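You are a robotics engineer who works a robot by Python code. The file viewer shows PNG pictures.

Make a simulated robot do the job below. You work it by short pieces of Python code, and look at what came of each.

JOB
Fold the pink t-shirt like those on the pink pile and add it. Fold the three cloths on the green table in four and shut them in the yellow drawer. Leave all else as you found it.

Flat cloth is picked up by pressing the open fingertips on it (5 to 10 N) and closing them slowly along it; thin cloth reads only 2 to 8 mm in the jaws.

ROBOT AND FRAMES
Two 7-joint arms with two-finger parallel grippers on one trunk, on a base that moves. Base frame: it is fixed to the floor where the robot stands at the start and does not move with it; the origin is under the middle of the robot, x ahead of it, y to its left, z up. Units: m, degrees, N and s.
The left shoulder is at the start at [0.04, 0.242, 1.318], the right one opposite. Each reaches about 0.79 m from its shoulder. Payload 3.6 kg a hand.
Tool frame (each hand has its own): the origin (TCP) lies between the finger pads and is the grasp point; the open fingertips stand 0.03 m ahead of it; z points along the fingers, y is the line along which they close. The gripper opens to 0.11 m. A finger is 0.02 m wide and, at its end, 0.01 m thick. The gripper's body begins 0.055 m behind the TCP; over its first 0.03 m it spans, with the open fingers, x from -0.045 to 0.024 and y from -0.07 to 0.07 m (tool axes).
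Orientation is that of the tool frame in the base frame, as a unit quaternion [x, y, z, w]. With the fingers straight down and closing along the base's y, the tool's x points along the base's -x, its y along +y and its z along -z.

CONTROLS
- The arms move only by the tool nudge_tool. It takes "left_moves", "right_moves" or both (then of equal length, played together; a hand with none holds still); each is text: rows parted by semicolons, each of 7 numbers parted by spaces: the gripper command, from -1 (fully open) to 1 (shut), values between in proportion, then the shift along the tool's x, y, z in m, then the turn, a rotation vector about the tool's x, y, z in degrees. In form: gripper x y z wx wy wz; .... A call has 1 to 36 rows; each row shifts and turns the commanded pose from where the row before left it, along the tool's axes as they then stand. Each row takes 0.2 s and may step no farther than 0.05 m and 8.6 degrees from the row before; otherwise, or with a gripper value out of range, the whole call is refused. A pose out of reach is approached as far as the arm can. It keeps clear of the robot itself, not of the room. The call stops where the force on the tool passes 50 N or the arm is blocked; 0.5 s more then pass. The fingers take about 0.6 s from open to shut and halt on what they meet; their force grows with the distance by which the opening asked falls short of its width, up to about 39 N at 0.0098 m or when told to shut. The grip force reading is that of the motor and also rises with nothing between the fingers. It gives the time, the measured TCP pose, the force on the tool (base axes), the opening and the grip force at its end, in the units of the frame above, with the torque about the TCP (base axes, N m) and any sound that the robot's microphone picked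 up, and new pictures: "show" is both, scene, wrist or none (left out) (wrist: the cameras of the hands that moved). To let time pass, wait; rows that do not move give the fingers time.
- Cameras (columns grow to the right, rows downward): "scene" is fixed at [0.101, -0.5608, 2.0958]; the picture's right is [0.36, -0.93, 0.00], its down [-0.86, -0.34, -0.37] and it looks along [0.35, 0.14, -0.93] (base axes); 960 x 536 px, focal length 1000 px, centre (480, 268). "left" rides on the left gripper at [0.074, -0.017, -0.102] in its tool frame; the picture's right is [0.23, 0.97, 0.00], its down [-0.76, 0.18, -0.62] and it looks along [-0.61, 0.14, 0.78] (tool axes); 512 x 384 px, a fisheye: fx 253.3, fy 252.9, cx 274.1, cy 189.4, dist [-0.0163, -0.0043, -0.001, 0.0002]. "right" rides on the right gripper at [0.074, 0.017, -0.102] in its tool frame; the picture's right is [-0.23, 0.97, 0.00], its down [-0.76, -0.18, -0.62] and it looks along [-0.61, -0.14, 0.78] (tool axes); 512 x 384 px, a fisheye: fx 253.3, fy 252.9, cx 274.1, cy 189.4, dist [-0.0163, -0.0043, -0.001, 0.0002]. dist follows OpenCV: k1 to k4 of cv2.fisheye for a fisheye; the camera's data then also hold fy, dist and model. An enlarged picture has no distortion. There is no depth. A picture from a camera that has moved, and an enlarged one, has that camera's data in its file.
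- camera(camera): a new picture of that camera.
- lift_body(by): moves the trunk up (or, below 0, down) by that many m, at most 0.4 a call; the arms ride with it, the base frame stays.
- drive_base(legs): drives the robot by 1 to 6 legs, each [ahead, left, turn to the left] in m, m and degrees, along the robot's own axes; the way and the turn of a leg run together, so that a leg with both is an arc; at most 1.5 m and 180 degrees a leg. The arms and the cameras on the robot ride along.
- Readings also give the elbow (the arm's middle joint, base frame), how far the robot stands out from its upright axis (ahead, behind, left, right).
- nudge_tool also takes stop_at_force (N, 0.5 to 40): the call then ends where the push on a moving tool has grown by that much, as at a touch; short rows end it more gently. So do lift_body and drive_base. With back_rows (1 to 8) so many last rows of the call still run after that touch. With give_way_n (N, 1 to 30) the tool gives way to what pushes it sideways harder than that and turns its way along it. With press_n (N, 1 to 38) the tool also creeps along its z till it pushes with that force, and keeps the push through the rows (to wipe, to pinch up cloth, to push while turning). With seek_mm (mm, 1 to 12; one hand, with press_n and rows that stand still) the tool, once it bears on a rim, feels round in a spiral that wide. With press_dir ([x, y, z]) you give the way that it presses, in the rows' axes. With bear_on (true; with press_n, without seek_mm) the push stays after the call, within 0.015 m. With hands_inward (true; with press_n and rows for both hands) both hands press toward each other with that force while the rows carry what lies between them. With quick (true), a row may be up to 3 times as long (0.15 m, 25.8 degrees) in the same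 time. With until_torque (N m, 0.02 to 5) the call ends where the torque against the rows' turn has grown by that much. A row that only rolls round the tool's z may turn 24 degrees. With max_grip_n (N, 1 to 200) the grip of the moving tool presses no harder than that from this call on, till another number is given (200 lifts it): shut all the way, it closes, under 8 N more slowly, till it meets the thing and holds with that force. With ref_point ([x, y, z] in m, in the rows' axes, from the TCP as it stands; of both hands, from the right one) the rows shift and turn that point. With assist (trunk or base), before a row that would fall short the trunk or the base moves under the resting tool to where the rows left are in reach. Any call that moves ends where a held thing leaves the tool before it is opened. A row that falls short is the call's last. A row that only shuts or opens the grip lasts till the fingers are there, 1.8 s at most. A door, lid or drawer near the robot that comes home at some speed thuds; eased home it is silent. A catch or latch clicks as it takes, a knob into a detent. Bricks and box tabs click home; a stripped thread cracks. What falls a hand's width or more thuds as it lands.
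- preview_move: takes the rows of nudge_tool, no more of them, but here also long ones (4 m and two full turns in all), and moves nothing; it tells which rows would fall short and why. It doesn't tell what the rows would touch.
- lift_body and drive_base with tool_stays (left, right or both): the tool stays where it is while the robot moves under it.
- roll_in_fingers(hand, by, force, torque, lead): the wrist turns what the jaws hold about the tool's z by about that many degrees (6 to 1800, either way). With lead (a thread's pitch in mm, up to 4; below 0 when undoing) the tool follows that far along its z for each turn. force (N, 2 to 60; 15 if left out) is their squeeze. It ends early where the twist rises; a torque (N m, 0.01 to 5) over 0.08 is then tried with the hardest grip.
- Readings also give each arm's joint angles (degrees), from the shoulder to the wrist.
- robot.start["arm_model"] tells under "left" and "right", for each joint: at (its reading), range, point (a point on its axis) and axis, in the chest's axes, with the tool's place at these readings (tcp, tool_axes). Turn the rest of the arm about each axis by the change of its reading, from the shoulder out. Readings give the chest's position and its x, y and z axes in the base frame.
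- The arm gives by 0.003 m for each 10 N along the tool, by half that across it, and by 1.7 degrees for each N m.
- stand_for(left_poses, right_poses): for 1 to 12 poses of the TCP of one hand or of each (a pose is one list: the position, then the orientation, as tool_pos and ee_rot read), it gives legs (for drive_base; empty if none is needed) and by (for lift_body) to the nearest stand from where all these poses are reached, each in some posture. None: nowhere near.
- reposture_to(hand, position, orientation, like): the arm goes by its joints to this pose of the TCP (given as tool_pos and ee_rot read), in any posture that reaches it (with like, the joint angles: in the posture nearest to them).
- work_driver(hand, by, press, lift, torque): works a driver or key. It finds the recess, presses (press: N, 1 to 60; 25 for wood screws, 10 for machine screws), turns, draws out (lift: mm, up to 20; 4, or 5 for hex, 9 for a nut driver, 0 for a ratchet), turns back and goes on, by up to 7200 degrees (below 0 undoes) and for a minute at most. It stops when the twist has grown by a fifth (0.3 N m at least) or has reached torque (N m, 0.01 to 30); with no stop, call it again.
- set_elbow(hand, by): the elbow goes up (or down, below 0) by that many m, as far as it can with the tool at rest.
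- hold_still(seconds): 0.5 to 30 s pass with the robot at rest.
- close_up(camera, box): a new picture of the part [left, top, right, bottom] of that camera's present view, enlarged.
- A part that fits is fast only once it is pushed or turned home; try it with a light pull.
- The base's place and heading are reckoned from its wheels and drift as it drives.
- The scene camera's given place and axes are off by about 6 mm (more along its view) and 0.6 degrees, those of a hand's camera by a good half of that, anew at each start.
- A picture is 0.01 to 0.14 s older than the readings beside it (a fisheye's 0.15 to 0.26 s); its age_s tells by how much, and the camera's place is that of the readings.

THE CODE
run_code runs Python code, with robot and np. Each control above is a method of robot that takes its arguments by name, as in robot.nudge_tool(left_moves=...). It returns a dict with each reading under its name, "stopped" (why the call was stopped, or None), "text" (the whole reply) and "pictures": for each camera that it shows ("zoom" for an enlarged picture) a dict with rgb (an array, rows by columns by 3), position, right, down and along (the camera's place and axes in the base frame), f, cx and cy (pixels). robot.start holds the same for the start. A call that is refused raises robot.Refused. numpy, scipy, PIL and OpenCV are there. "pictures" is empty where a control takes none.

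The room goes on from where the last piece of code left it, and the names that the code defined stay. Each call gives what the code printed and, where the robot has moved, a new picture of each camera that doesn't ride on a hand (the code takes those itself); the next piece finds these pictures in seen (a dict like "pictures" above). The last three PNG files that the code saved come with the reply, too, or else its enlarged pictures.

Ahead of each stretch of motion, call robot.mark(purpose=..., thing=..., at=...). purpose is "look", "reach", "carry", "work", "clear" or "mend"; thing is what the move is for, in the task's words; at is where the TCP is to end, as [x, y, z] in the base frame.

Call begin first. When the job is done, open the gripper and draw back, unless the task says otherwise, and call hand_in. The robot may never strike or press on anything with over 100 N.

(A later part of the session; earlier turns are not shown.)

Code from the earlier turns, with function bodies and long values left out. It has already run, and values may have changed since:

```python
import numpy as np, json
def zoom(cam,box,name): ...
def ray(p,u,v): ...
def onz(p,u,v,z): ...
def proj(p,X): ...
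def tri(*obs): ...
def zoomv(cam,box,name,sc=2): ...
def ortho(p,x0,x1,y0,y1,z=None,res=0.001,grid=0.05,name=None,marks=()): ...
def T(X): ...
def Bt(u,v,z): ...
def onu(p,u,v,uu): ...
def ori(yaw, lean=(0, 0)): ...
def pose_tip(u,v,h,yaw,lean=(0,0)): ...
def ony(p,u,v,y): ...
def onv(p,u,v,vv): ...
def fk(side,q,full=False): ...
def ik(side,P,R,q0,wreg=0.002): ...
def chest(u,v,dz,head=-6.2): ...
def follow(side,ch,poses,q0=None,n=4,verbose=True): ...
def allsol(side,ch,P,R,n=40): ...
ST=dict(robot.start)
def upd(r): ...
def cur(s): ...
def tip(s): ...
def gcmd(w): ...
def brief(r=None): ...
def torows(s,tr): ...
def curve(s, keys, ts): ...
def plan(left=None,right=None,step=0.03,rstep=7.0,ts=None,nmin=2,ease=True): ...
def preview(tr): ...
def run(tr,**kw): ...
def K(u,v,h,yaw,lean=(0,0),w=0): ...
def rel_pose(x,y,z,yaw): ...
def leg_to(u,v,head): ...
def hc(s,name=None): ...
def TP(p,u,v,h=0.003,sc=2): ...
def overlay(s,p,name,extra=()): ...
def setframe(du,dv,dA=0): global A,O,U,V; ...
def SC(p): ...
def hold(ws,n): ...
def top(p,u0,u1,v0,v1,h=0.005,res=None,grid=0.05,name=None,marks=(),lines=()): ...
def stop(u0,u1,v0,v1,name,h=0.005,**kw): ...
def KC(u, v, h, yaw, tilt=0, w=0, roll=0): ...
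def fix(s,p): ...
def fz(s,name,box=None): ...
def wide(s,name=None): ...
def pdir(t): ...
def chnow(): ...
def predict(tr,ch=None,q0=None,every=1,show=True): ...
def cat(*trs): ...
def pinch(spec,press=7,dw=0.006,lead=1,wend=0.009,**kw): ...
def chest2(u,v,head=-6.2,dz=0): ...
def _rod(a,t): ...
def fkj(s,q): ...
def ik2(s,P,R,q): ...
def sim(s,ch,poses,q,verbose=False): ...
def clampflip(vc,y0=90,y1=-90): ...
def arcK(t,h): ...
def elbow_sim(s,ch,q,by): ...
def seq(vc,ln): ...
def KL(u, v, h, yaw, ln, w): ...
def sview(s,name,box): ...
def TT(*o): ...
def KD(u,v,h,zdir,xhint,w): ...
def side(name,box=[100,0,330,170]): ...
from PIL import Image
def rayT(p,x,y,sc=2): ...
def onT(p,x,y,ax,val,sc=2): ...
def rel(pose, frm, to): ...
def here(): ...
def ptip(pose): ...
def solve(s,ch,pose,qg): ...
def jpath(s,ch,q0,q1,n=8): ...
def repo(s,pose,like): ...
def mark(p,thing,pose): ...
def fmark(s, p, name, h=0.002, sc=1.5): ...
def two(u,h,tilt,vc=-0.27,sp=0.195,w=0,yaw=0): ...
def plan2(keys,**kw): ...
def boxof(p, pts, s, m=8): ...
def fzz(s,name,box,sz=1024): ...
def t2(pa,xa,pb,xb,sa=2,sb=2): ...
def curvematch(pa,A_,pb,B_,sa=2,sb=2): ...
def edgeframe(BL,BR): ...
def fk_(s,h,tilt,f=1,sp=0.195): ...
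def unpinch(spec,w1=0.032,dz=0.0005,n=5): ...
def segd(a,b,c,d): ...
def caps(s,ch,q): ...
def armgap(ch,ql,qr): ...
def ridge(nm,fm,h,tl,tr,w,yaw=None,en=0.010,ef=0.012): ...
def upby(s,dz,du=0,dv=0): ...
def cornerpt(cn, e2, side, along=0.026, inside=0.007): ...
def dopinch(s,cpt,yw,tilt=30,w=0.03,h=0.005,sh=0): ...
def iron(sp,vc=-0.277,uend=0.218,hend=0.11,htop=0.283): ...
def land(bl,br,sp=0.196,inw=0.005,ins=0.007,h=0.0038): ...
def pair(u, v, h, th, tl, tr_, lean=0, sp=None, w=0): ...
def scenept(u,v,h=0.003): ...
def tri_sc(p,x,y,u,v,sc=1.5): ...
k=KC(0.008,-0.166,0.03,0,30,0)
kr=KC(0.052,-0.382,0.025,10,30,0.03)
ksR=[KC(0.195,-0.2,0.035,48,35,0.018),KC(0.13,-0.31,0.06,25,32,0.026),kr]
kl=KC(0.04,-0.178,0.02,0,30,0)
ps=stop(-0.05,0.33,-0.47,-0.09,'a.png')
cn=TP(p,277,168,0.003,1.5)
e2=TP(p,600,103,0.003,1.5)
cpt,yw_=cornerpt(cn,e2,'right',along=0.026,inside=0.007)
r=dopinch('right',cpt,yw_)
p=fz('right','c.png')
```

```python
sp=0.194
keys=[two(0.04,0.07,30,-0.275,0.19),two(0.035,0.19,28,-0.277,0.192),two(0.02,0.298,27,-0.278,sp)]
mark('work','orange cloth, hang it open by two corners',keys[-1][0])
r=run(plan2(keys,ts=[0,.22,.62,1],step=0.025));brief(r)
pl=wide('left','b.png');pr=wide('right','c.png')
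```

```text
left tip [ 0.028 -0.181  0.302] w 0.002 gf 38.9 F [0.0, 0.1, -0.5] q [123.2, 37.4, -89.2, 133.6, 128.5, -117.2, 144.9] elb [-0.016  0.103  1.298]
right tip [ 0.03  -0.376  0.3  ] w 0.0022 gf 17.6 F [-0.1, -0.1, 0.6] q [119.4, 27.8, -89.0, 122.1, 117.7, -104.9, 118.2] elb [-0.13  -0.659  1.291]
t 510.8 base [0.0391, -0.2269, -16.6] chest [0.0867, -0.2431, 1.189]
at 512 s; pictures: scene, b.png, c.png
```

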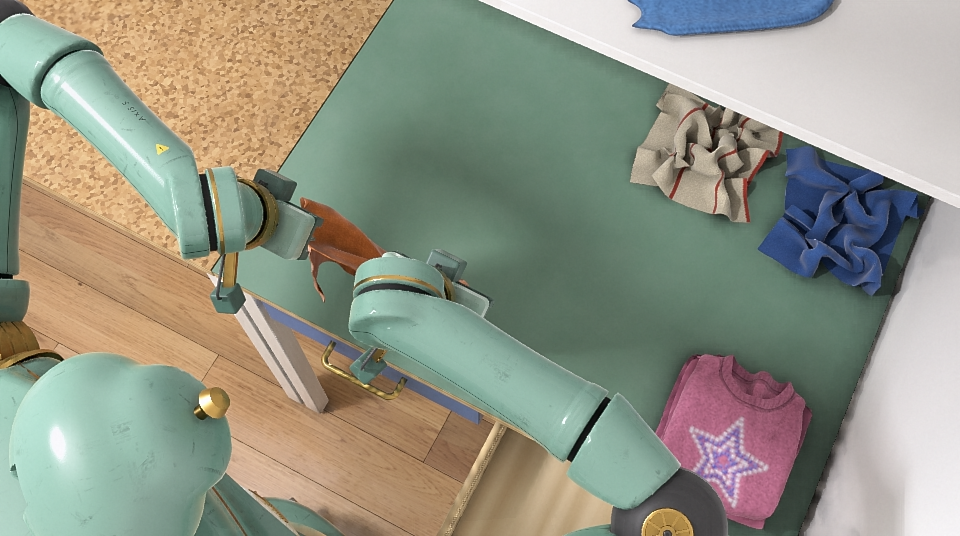

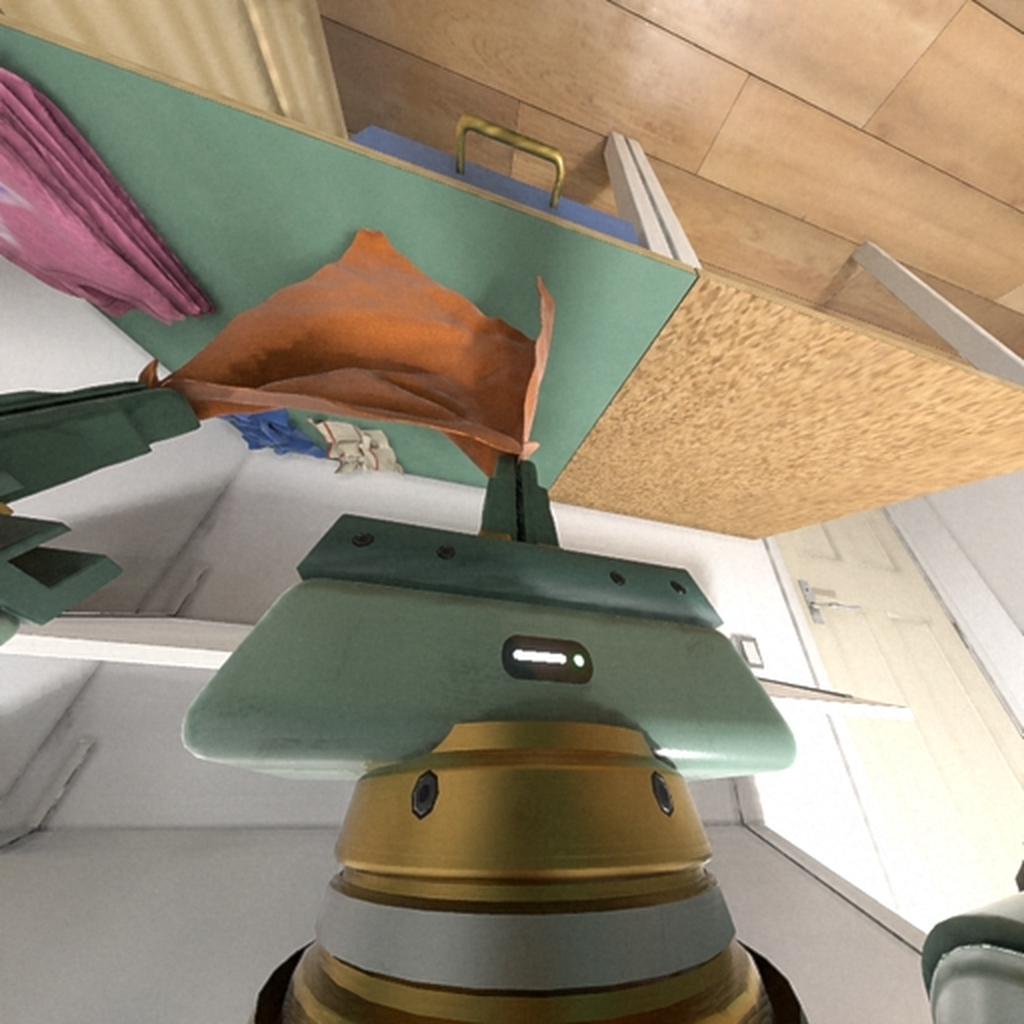

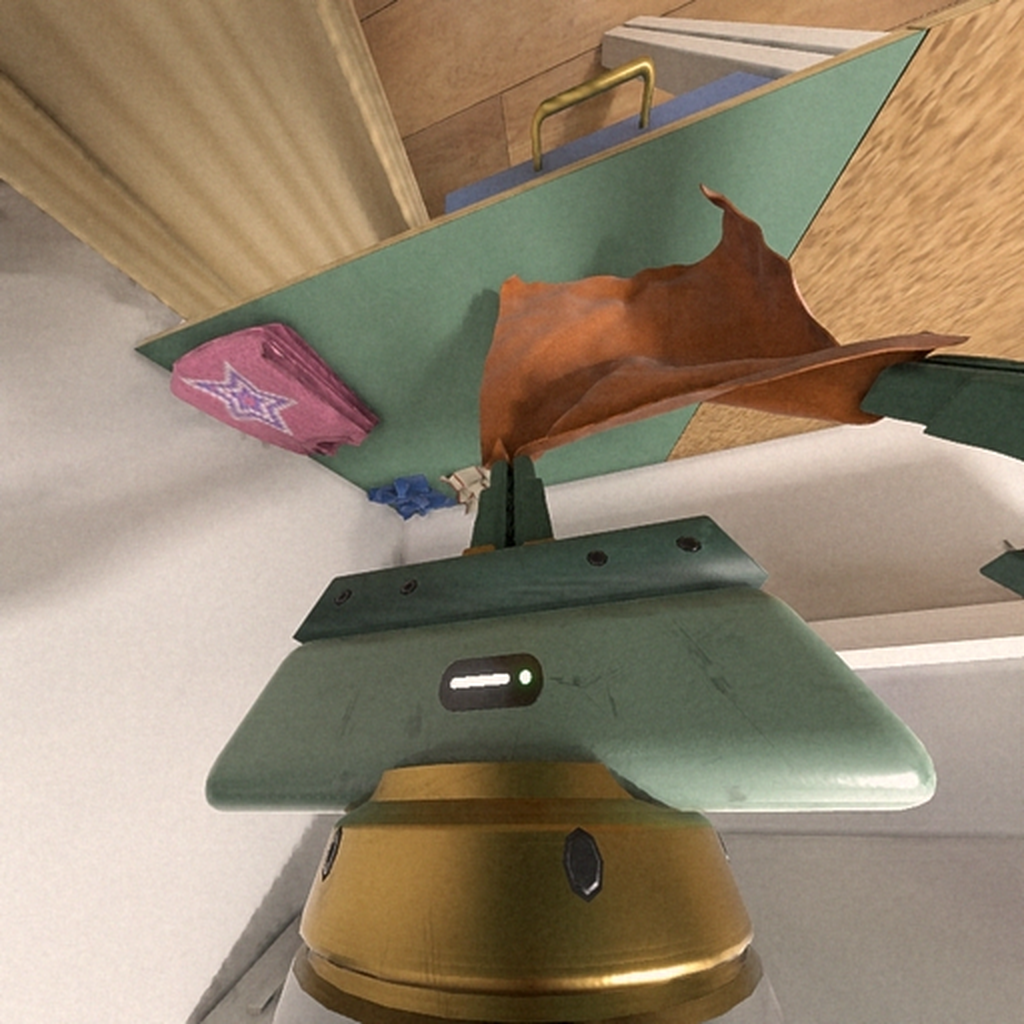

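```python
sp=0.203
keys,tr=iron(sp)
mark('work','orange cloth, lay it flat',keys[-1][0])
r=run(tr);brief(r)
ps=stop(-0.04,0.3,-0.45,-0.11,'a.png')
pl=wide('left','b.png');pr=wide('right','c.png')
```

```text
left tip [ 0.227 -0.176  0.115] w 0.002 gf 39.0 F [0.0, -3.0, -0.4] q [89.4, 34.0, -88.8, 91.8, 89.8, -94.3, 100.0] elb [0.012 0.081 1.142]
right tip [ 0.226 -0.376  0.114] w 0.0022 gf 18.0 F [-0.1, 3.8, 0.4] q [90.2, 9.3, -88.9, 67.2, 91.1, -85.5, 75.2] elb [-0.072 -0.569  1.141]
t 517.2 base [0.0391, -0.2269, -16.6] chest [0.0871, -0.2432, 1.1874]
at 517 s; pictures: scene, a.png, b.png, c.png
```

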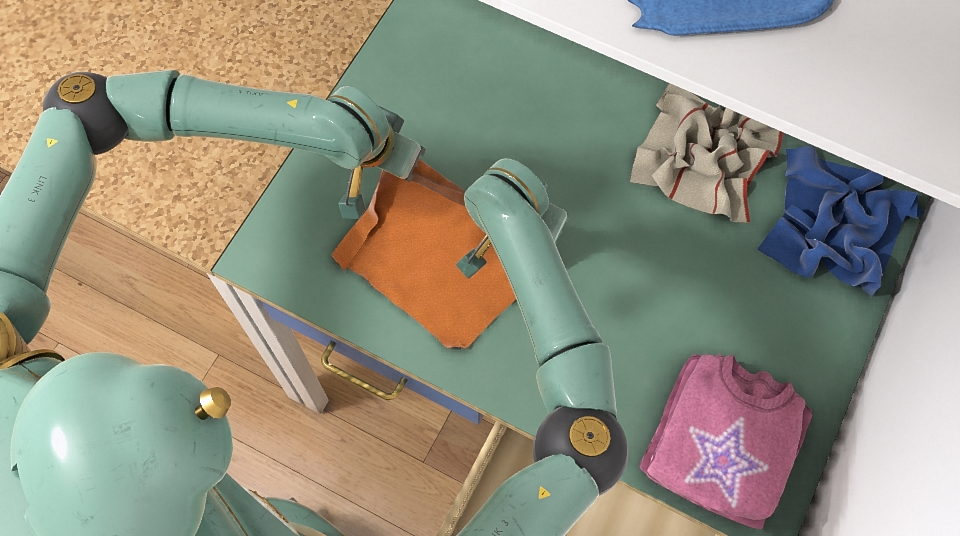

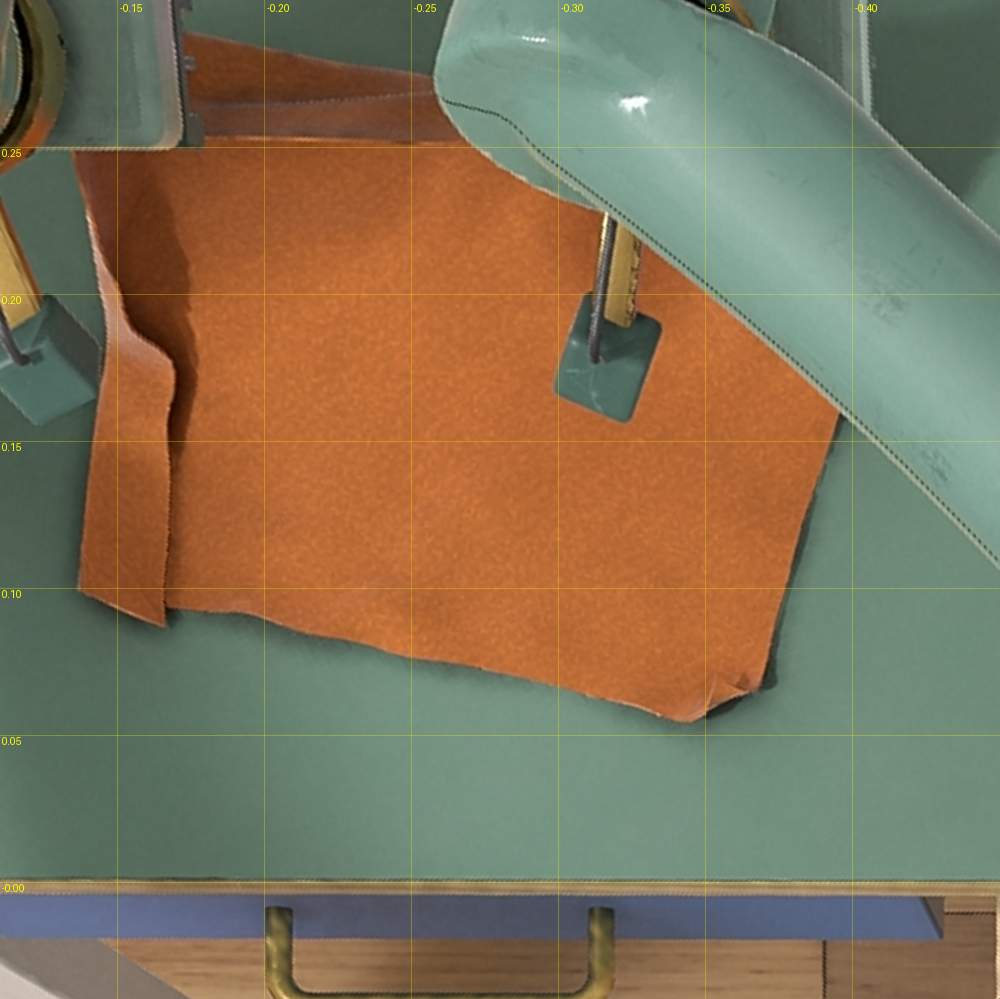

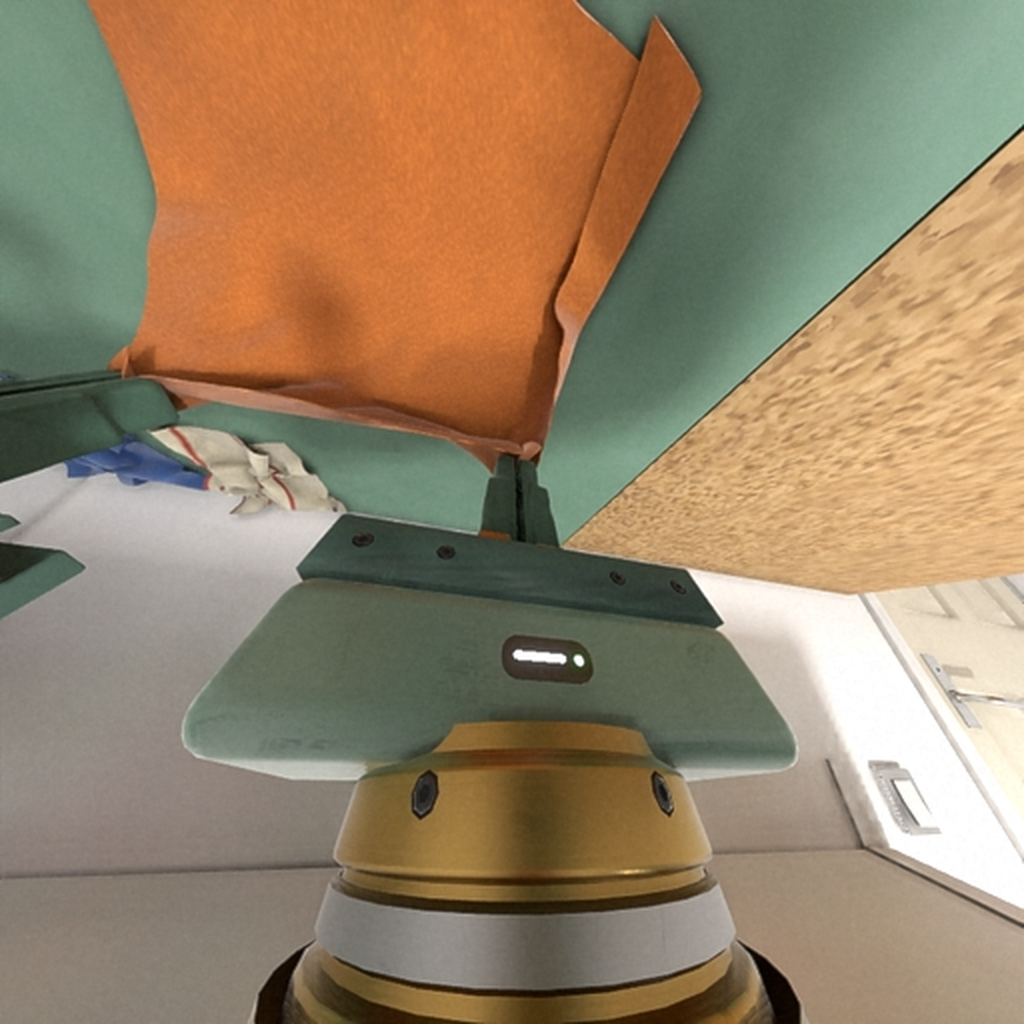

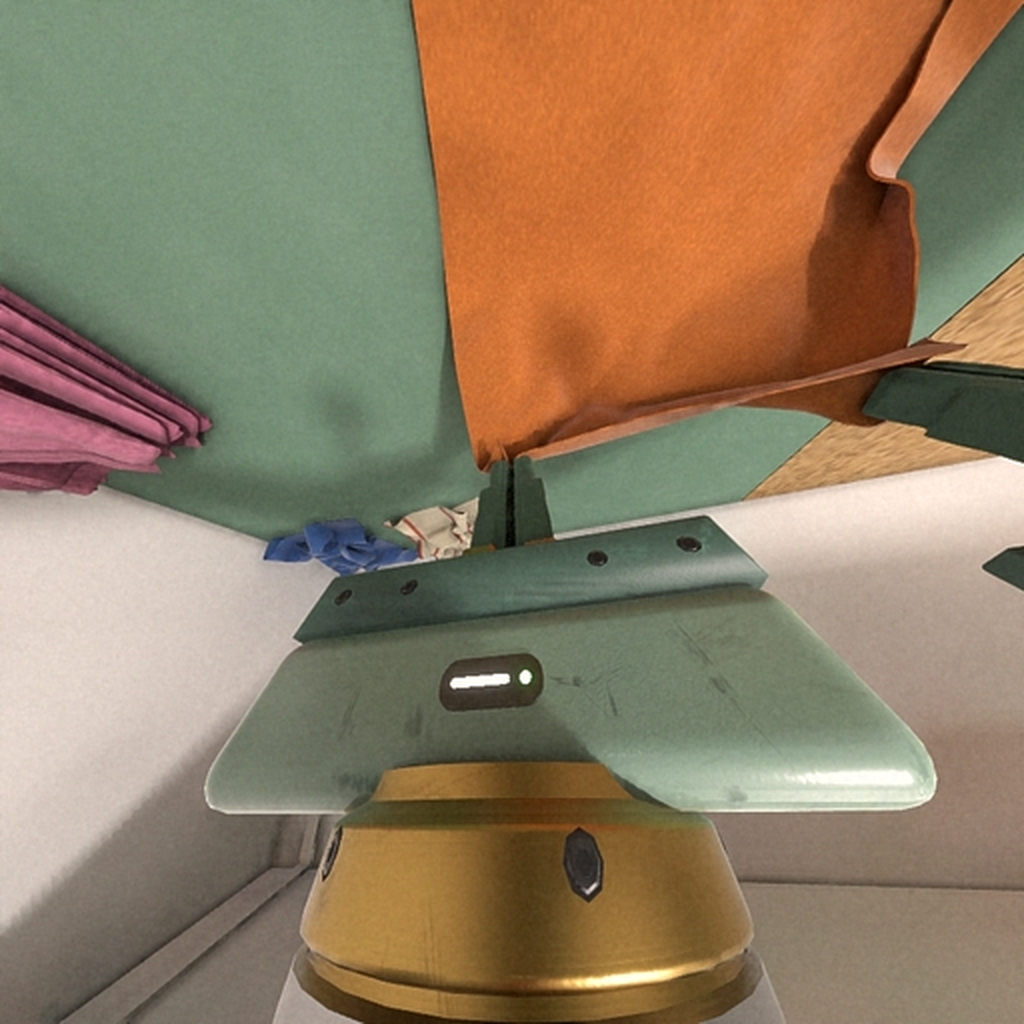

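```python
kL=[KC(0.16,-0.165,0.19,0,25),KC(0.075,-0.135,0.25,0,27)]
kR=[KC(0.16,-0.357,0.22,0,25),KC(0.075,-0.319,0.31,0,27)]
mark('mend','orange cloth, open the turned-over side',kL[-1])
tr=plan(left=kL,right=kR,step=0.022)
for s in tr: print(s,sim(s,chnow(),tr[s],np.array(ST[s+'_joint angles'])))
r=run(tr);brief(r)
r=robot.hold_still(seconds=0.5)
pl=wide('left','b.png');pr=wide('right','c.png')
```

```text
left (array([ 112.16753559,   48.52211931,  -90.52938964,  131.73179081,  113.72886424, -113.66840585,  130.41065411]), {'step': 3, 'margin': 12, 'err': np.float64(0.0), 'elbv': np.float64(0.084), 'path': 40})
right (array([ 117.86116736,   15.08204145,  -87.47416352,  104.29776863,  117.09768783, -106.01231123,  112.98326282]), {'step': 4, 'margin': 33, 'err': np.float64(0.0), 'elbv': np.float64(-0.603), 'path': 41})
left tip [ 0.085 -0.134  0.253] w 0.002 gf 39.0 F [-0.3, 0.1, 0.0] q [112.6, 48.5, -91.2, 131.8, 113.6, -113.6, 130.4] elb [-0.025  0.154  1.24 ]
right tip [ 0.084 -0.32   0.312] w 0.0022 gf 17.4 F [-0.1, 0.3, 0.2] q [118.0, 15.0, -87.9, 104.5, 116.9, -105.9, 113.5] elb [-0.096 -0.597  1.289]
t 520.4 base [0.0391, -0.227, -16.6] chest [0.0871, -0.2431, 1.1874]
at 522 s; pictures: scene, b.png, c.png
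```

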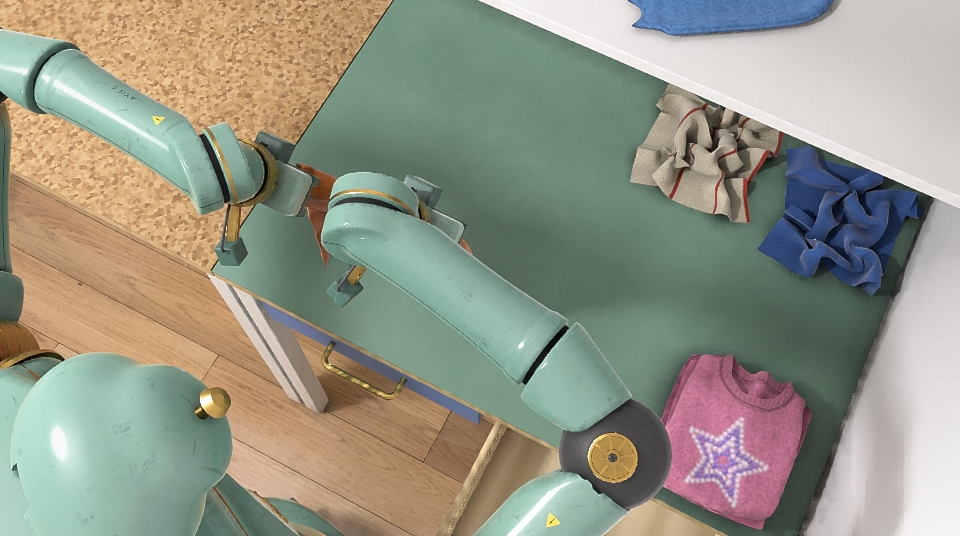

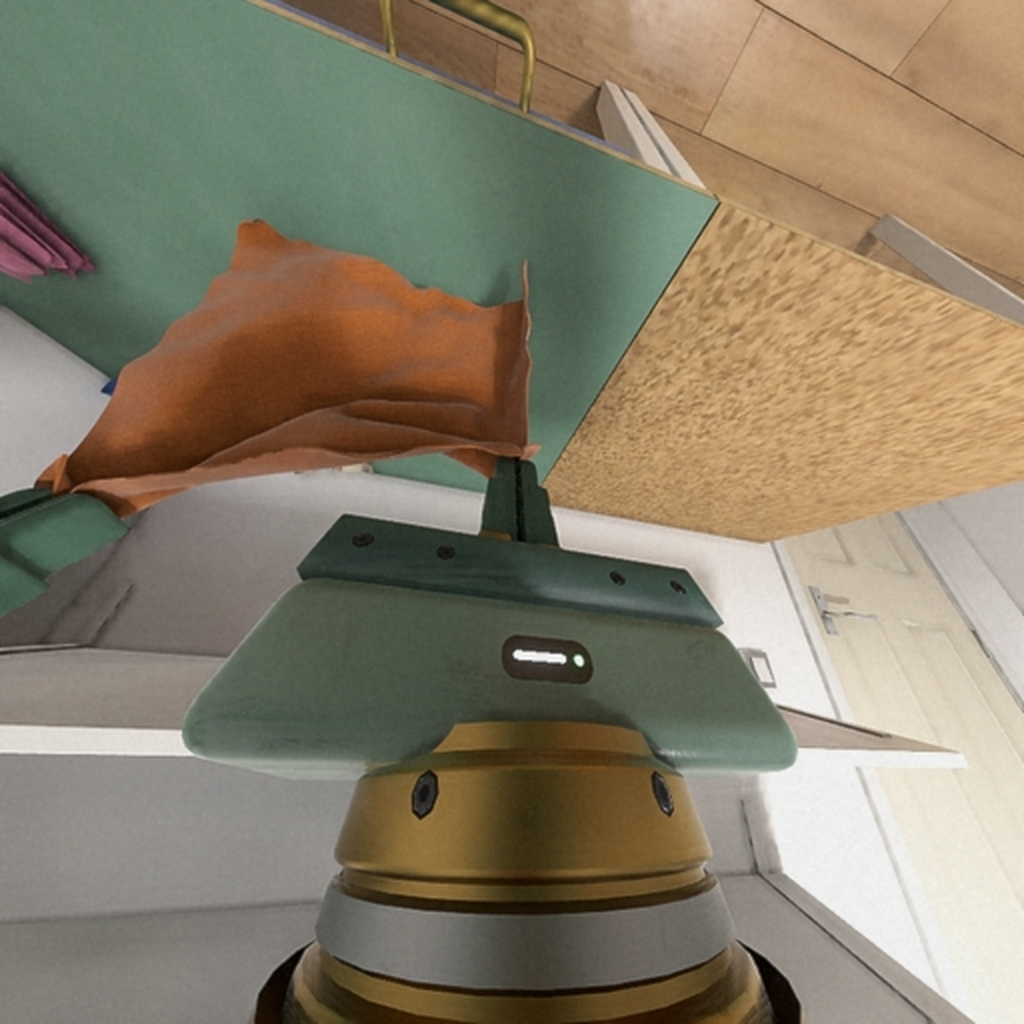

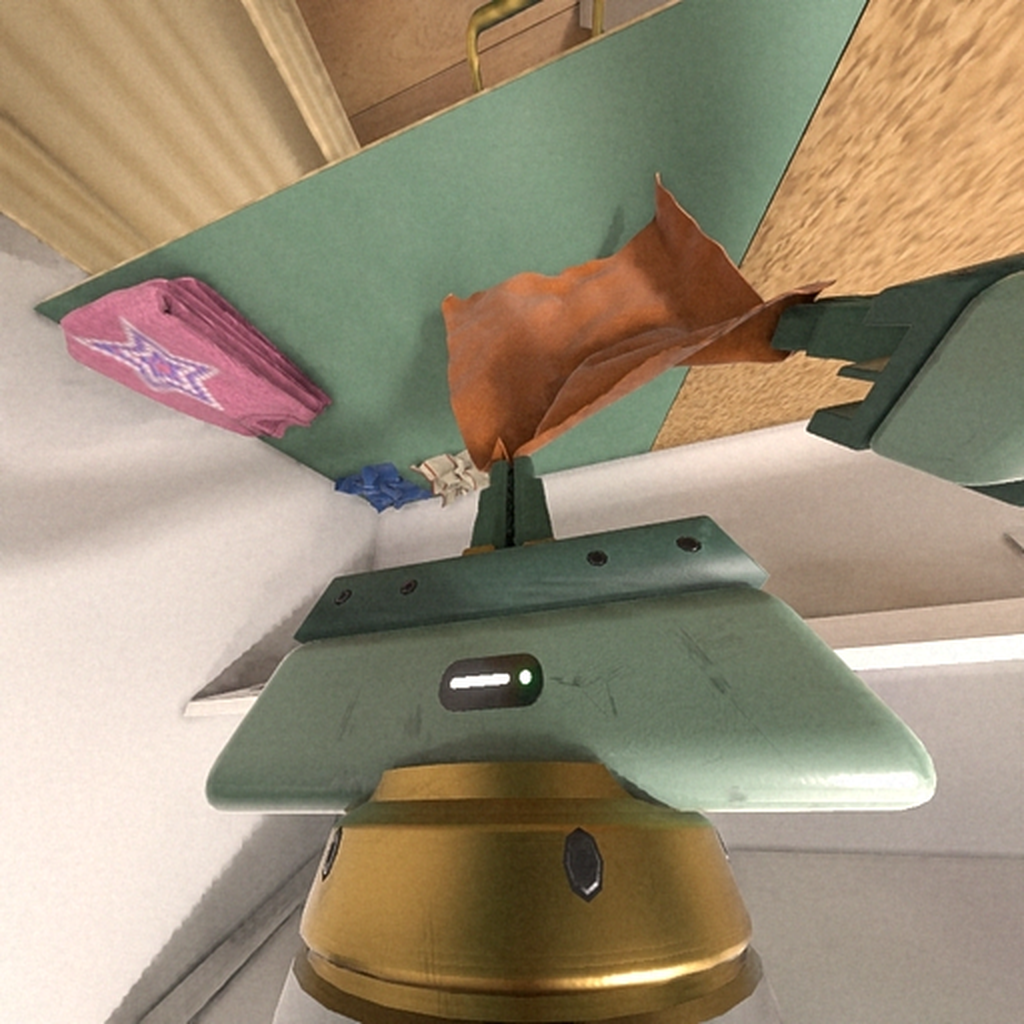

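```python
print('BL',t2(pl,(526,260),pr,(658,173)))
print('crease bottom',t2(pl,(510,303),pr,(648,225)))
print('BR',t2(pl,(245,222),pr,(446,296)))
print('mid',t2(pl,(420,289),pr,(570,268)))
```

```text
BL ([np.float64(0.064), np.float64(-0.147), np.float64(0.032)], [0.0013, 0.0013])
crease bottom ([np.float64(0.09), np.float64(-0.155), np.float64(0.053)], [0.0019, 0.0019])
BR ([np.float64(0.082), np.float64(-0.368), np.float64(0.076)], [0.0004, 0.0004])
mid ([np.float64(0.093), np.float64(-0.237), np.float64(0.074)], [0.0003, 0.0003])
at 522 s; pictures: none, as the robot has not moved
```

```python
kL=[KC(0.062,-0.13,0.214,0,27),KC(0.066,-0.18,0.192,0,27),KC(0.095,-0.208,0.168,0,26)]
kR=[KC(0.062,-0.314,0.276,0,27),KC(0.066,-0.364,0.254,0,27),KC(0.095,-0.394,0.22,0,26)]
r=run(plan(left=kL,right=kR,ts=[0,.28,.66,1],step=0.014));brief(r)
pl=wide('left','b.png');pr=wide('right','c.png')
```

```text
left tip [ 0.104 -0.209  0.173] w 0.002 gf 38.7 F [0.0, 0.2, -0.5] q [99.8, 34.0, -94.3, 121.0, 98.3, -109.1, 133.5] elb [0.015 0.082 1.191]
right tip [ 0.105 -0.394  0.225] w 0.0022 gf 18.1 F [0.0, 0.3, 0.7] q [104.3, 27.1, -90.0, 109.9, 101.3, -99.7, 103.8] elb [-0.11  -0.658  1.216]
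t 527.1 base [0.0391, -0.2269, -16.6] chest [0.0866, -0.2429, 1.1888]
at 527 s; pictures: scene, b.png, c.png
```

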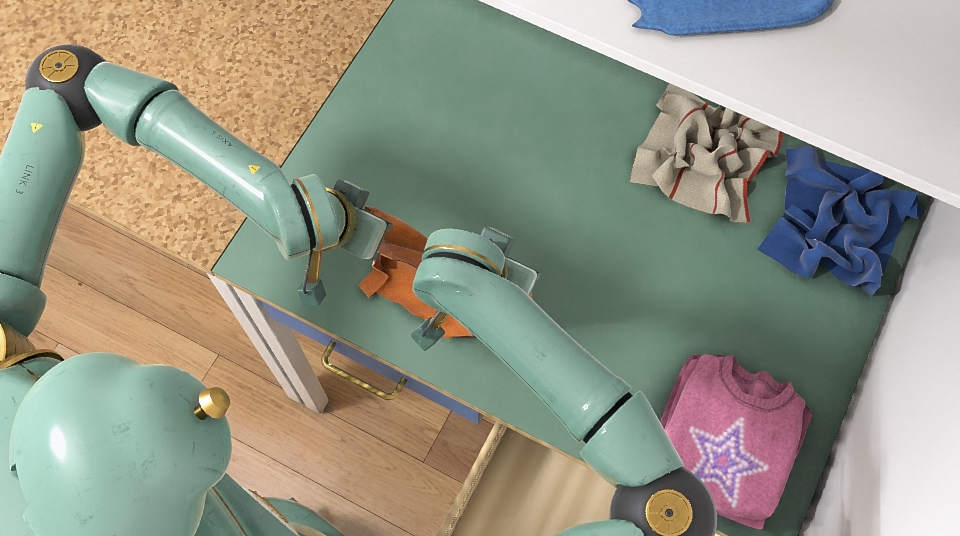

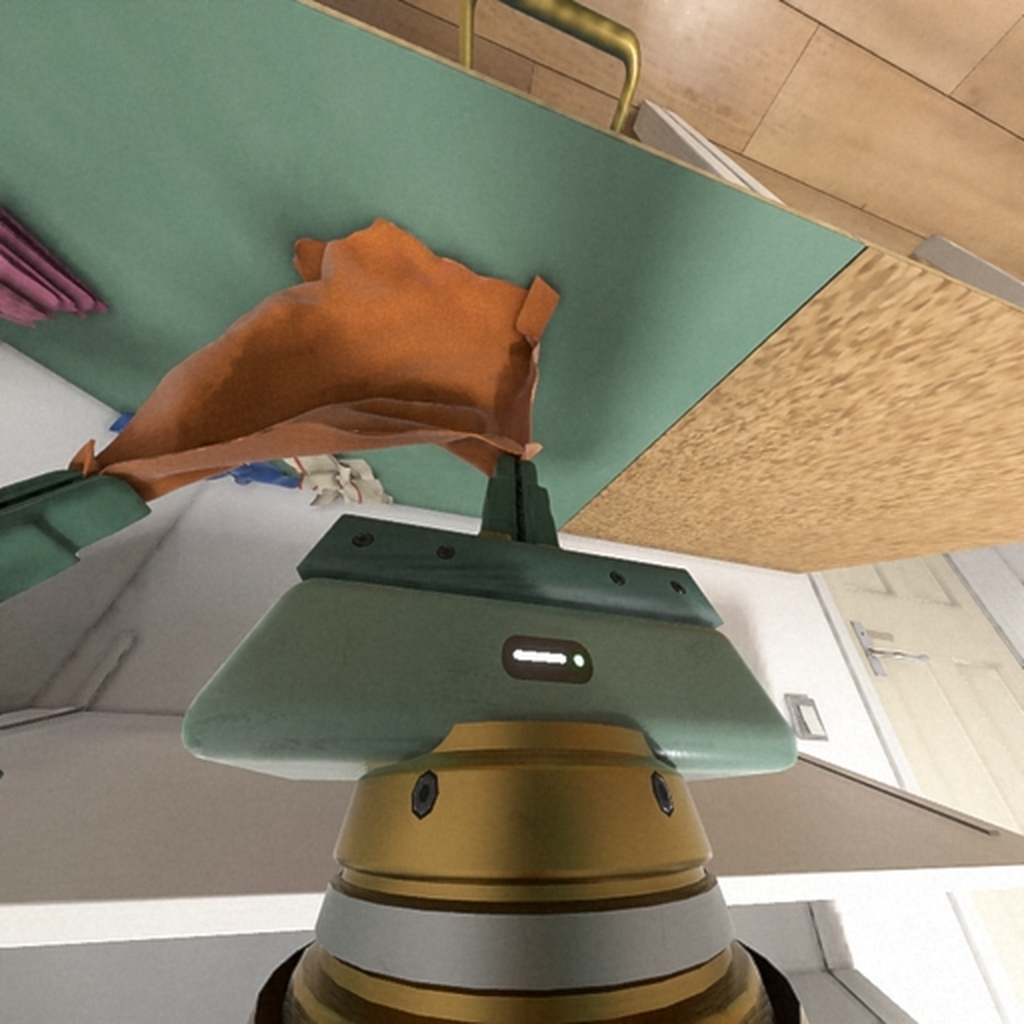

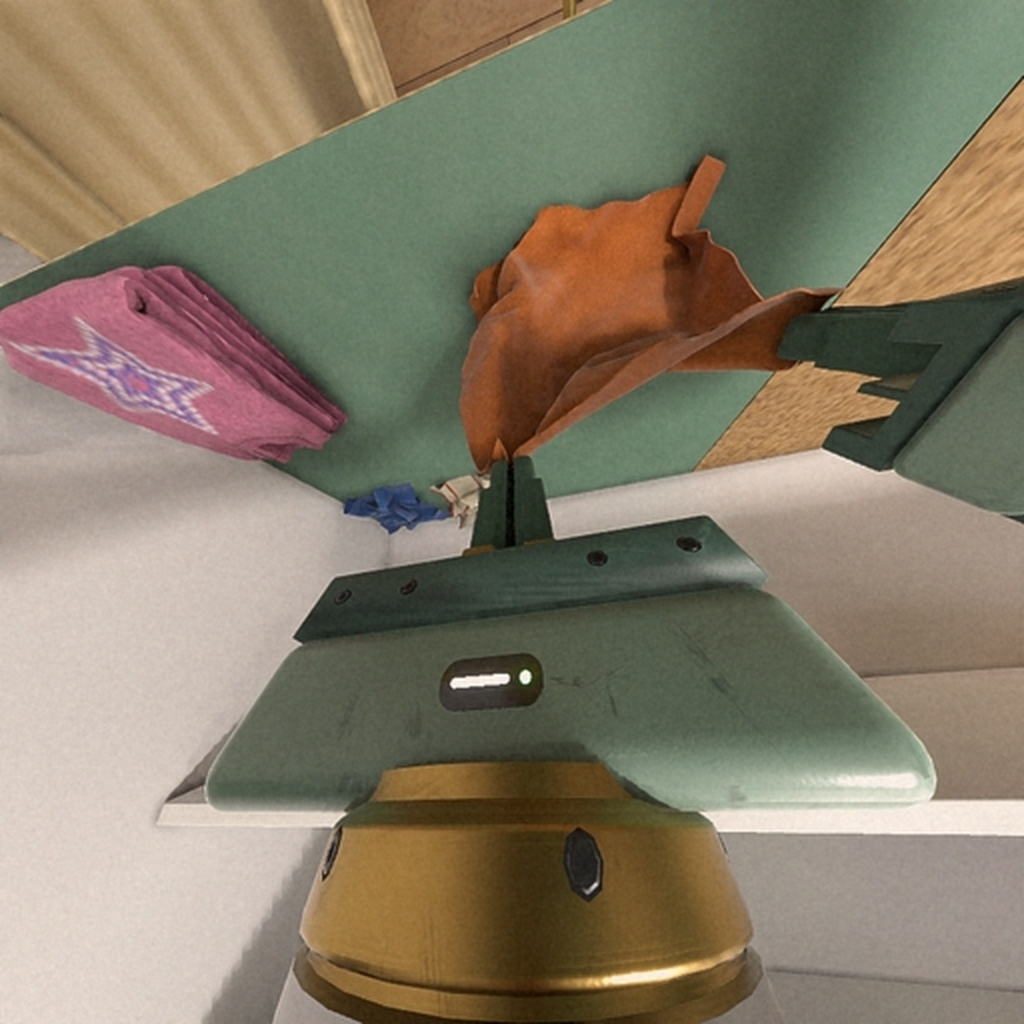

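```python
kL=[KC(0.16,-0.2,0.11,3,24),KC(0.225,-0.185,0.075,5,24),KC(0.245,-0.18,0.07,6,25)]
kR=[KC(0.17,-0.392,0.135,3,24),KC(0.245,-0.38,0.08,5,24),KC(0.268,-0.374,0.07,6,25)]
tr=plan(left=kL,right=kR,ts=[0,.45,.87,1],step=0.02)
for s in tr: print(s,sim(s,chnow(),tr[s],np.array(ST[s+'_joint angles'])))
r=run(tr);brief(r)
ps=stop(-0.04,0.3,-0.47,-0.13,'a.png')
pl=wide('left','b.png');pr=wide('right','c.png')
```

```text
left (array([ 85.39809825,  29.03952775, -90.58812144,  82.51513235,  81.13416452, -88.74716933, 102.14594604]), {'step': 4, 'margin': 24, 'err': np.float64(0.0), 'elbv': np.float64(0.057), 'path': 38})
right (array([ 84.83401038,  -0.04593163, -85.80805322,  44.13175754,  84.63510773, -72.22304821,  51.8378769 ]), {'step': 9, 'margin': 23, 'err': np.float64(0.0), 'elbv': np.float64(-0.657), 'path': 66})
left tip [ 0.253 -0.178  0.074] w 0.002 gf 39.2 F [0.0, 0.0, -0.4] q [85.5, 29.1, -90.7, 82.8, 81.2, -89.4, 102.6] elb [0.015 0.057 1.122]
right tip [ 0.277 -0.372  0.074] w 0.0022 gf 17.9 F [0.0, 0.1, 0.7] q [84.7, -0.3, -85.2, 43.6, 84.9, -72.6, 51.5] elb [-0.069 -0.516  1.115]
t 530.3 base [0.0391, -0.227, -16.6] chest [0.0866, -0.2429, 1.1888]
at 530 s; pictures: scene, a.png, b.png, c.png
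```

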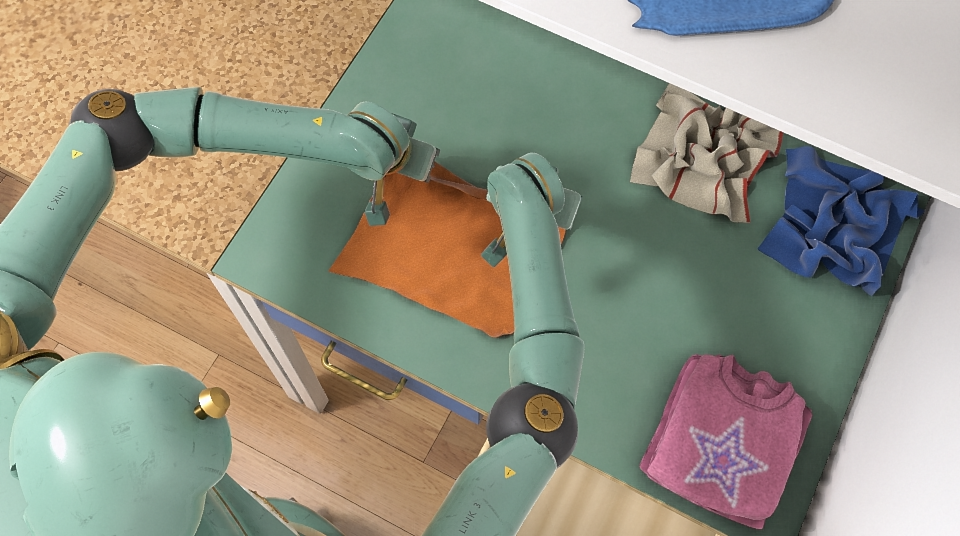

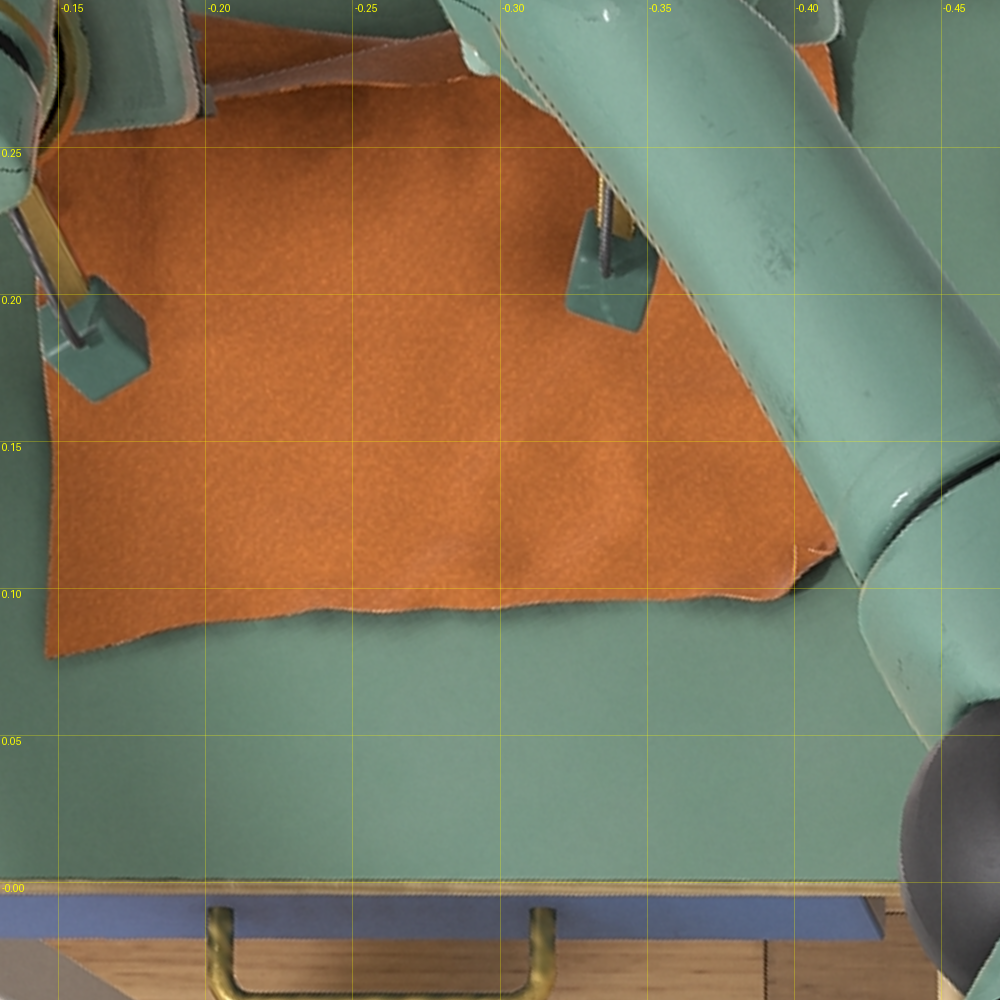

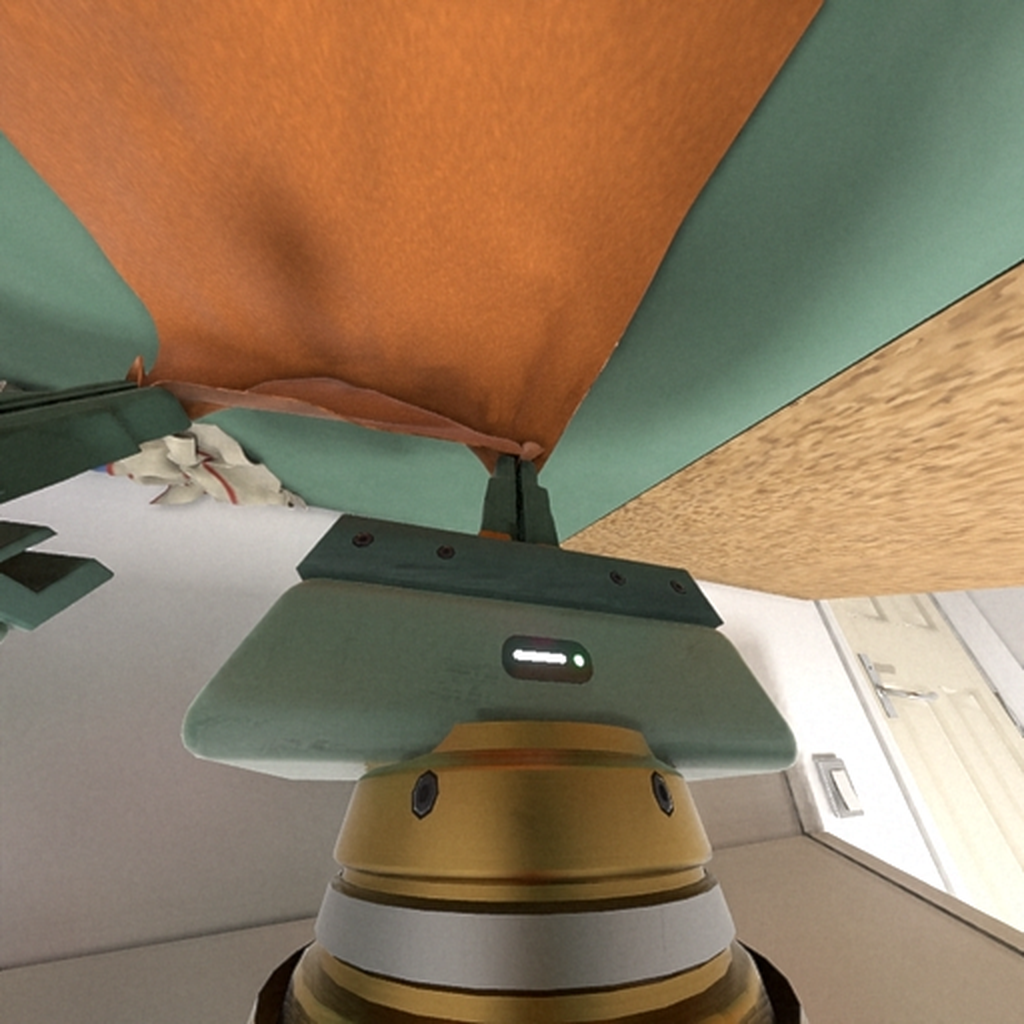

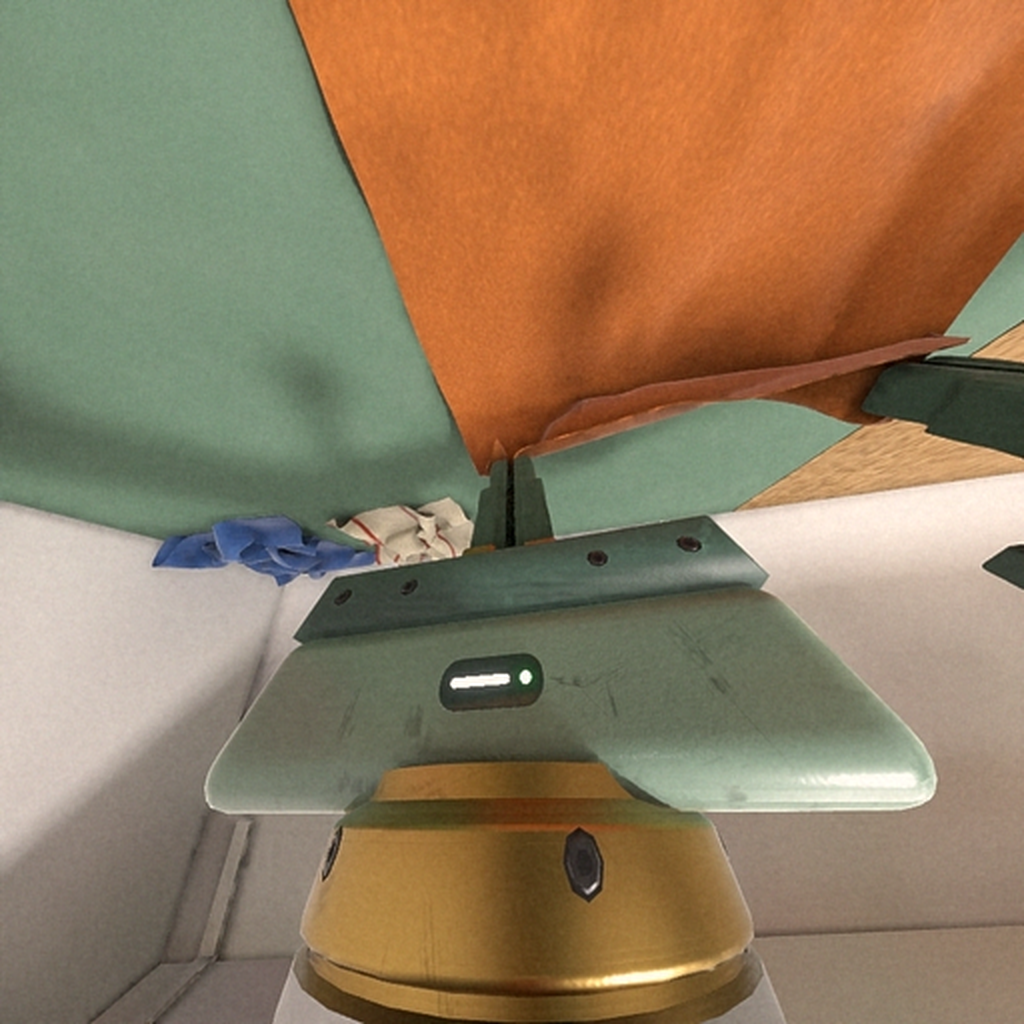

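```python
kL=[KC(0.2,-0.184,0.092,3,27),KC(0.152,-0.187,0.06,3,30),KC(0.123,-0.187,0.024,3,30)]
kR=[KC(0.212,-0.38,0.094,3,27),KC(0.158,-0.383,0.06,3,30),KC(0.126,-0.383,0.024,3,30)]
mark('work','orange cloth, first fold',KC(0.113,-0.187,0.004,3,30))
r=run(plan(left=kL,right=kR,ts=[0,.35,.72,1],step=0.018));brief(r)
pl=wide('left','b.png');pr=wide('right','c.png')
ps=stop(-0.0,0.32,-0.45,-0.13,'a.png')
```

```text
left tip [ 0.132 -0.187  0.029] w 0.002 gf 38.9 F [0.1, 0.2, -0.2] q [78.4, 34.9, -97.6, 111.2, 66.8, -97.8, 128.4] elb [-0.004  0.089  1.088]
right tip [ 0.134 -0.383  0.029] w 0.0022 gf 18.0 F [0.0, 0.5, 0.4] q [78.6, 22.9, -95.3, 97.4, 63.8, -80.5, 94.6] elb [-0.115 -0.636  1.081]
t 532.9 base [0.0391, -0.2269, -16.6] chest [0.087, -0.2431, 1.1878]
at 533 s; pictures: scene, b.png, c.png, a.png
```

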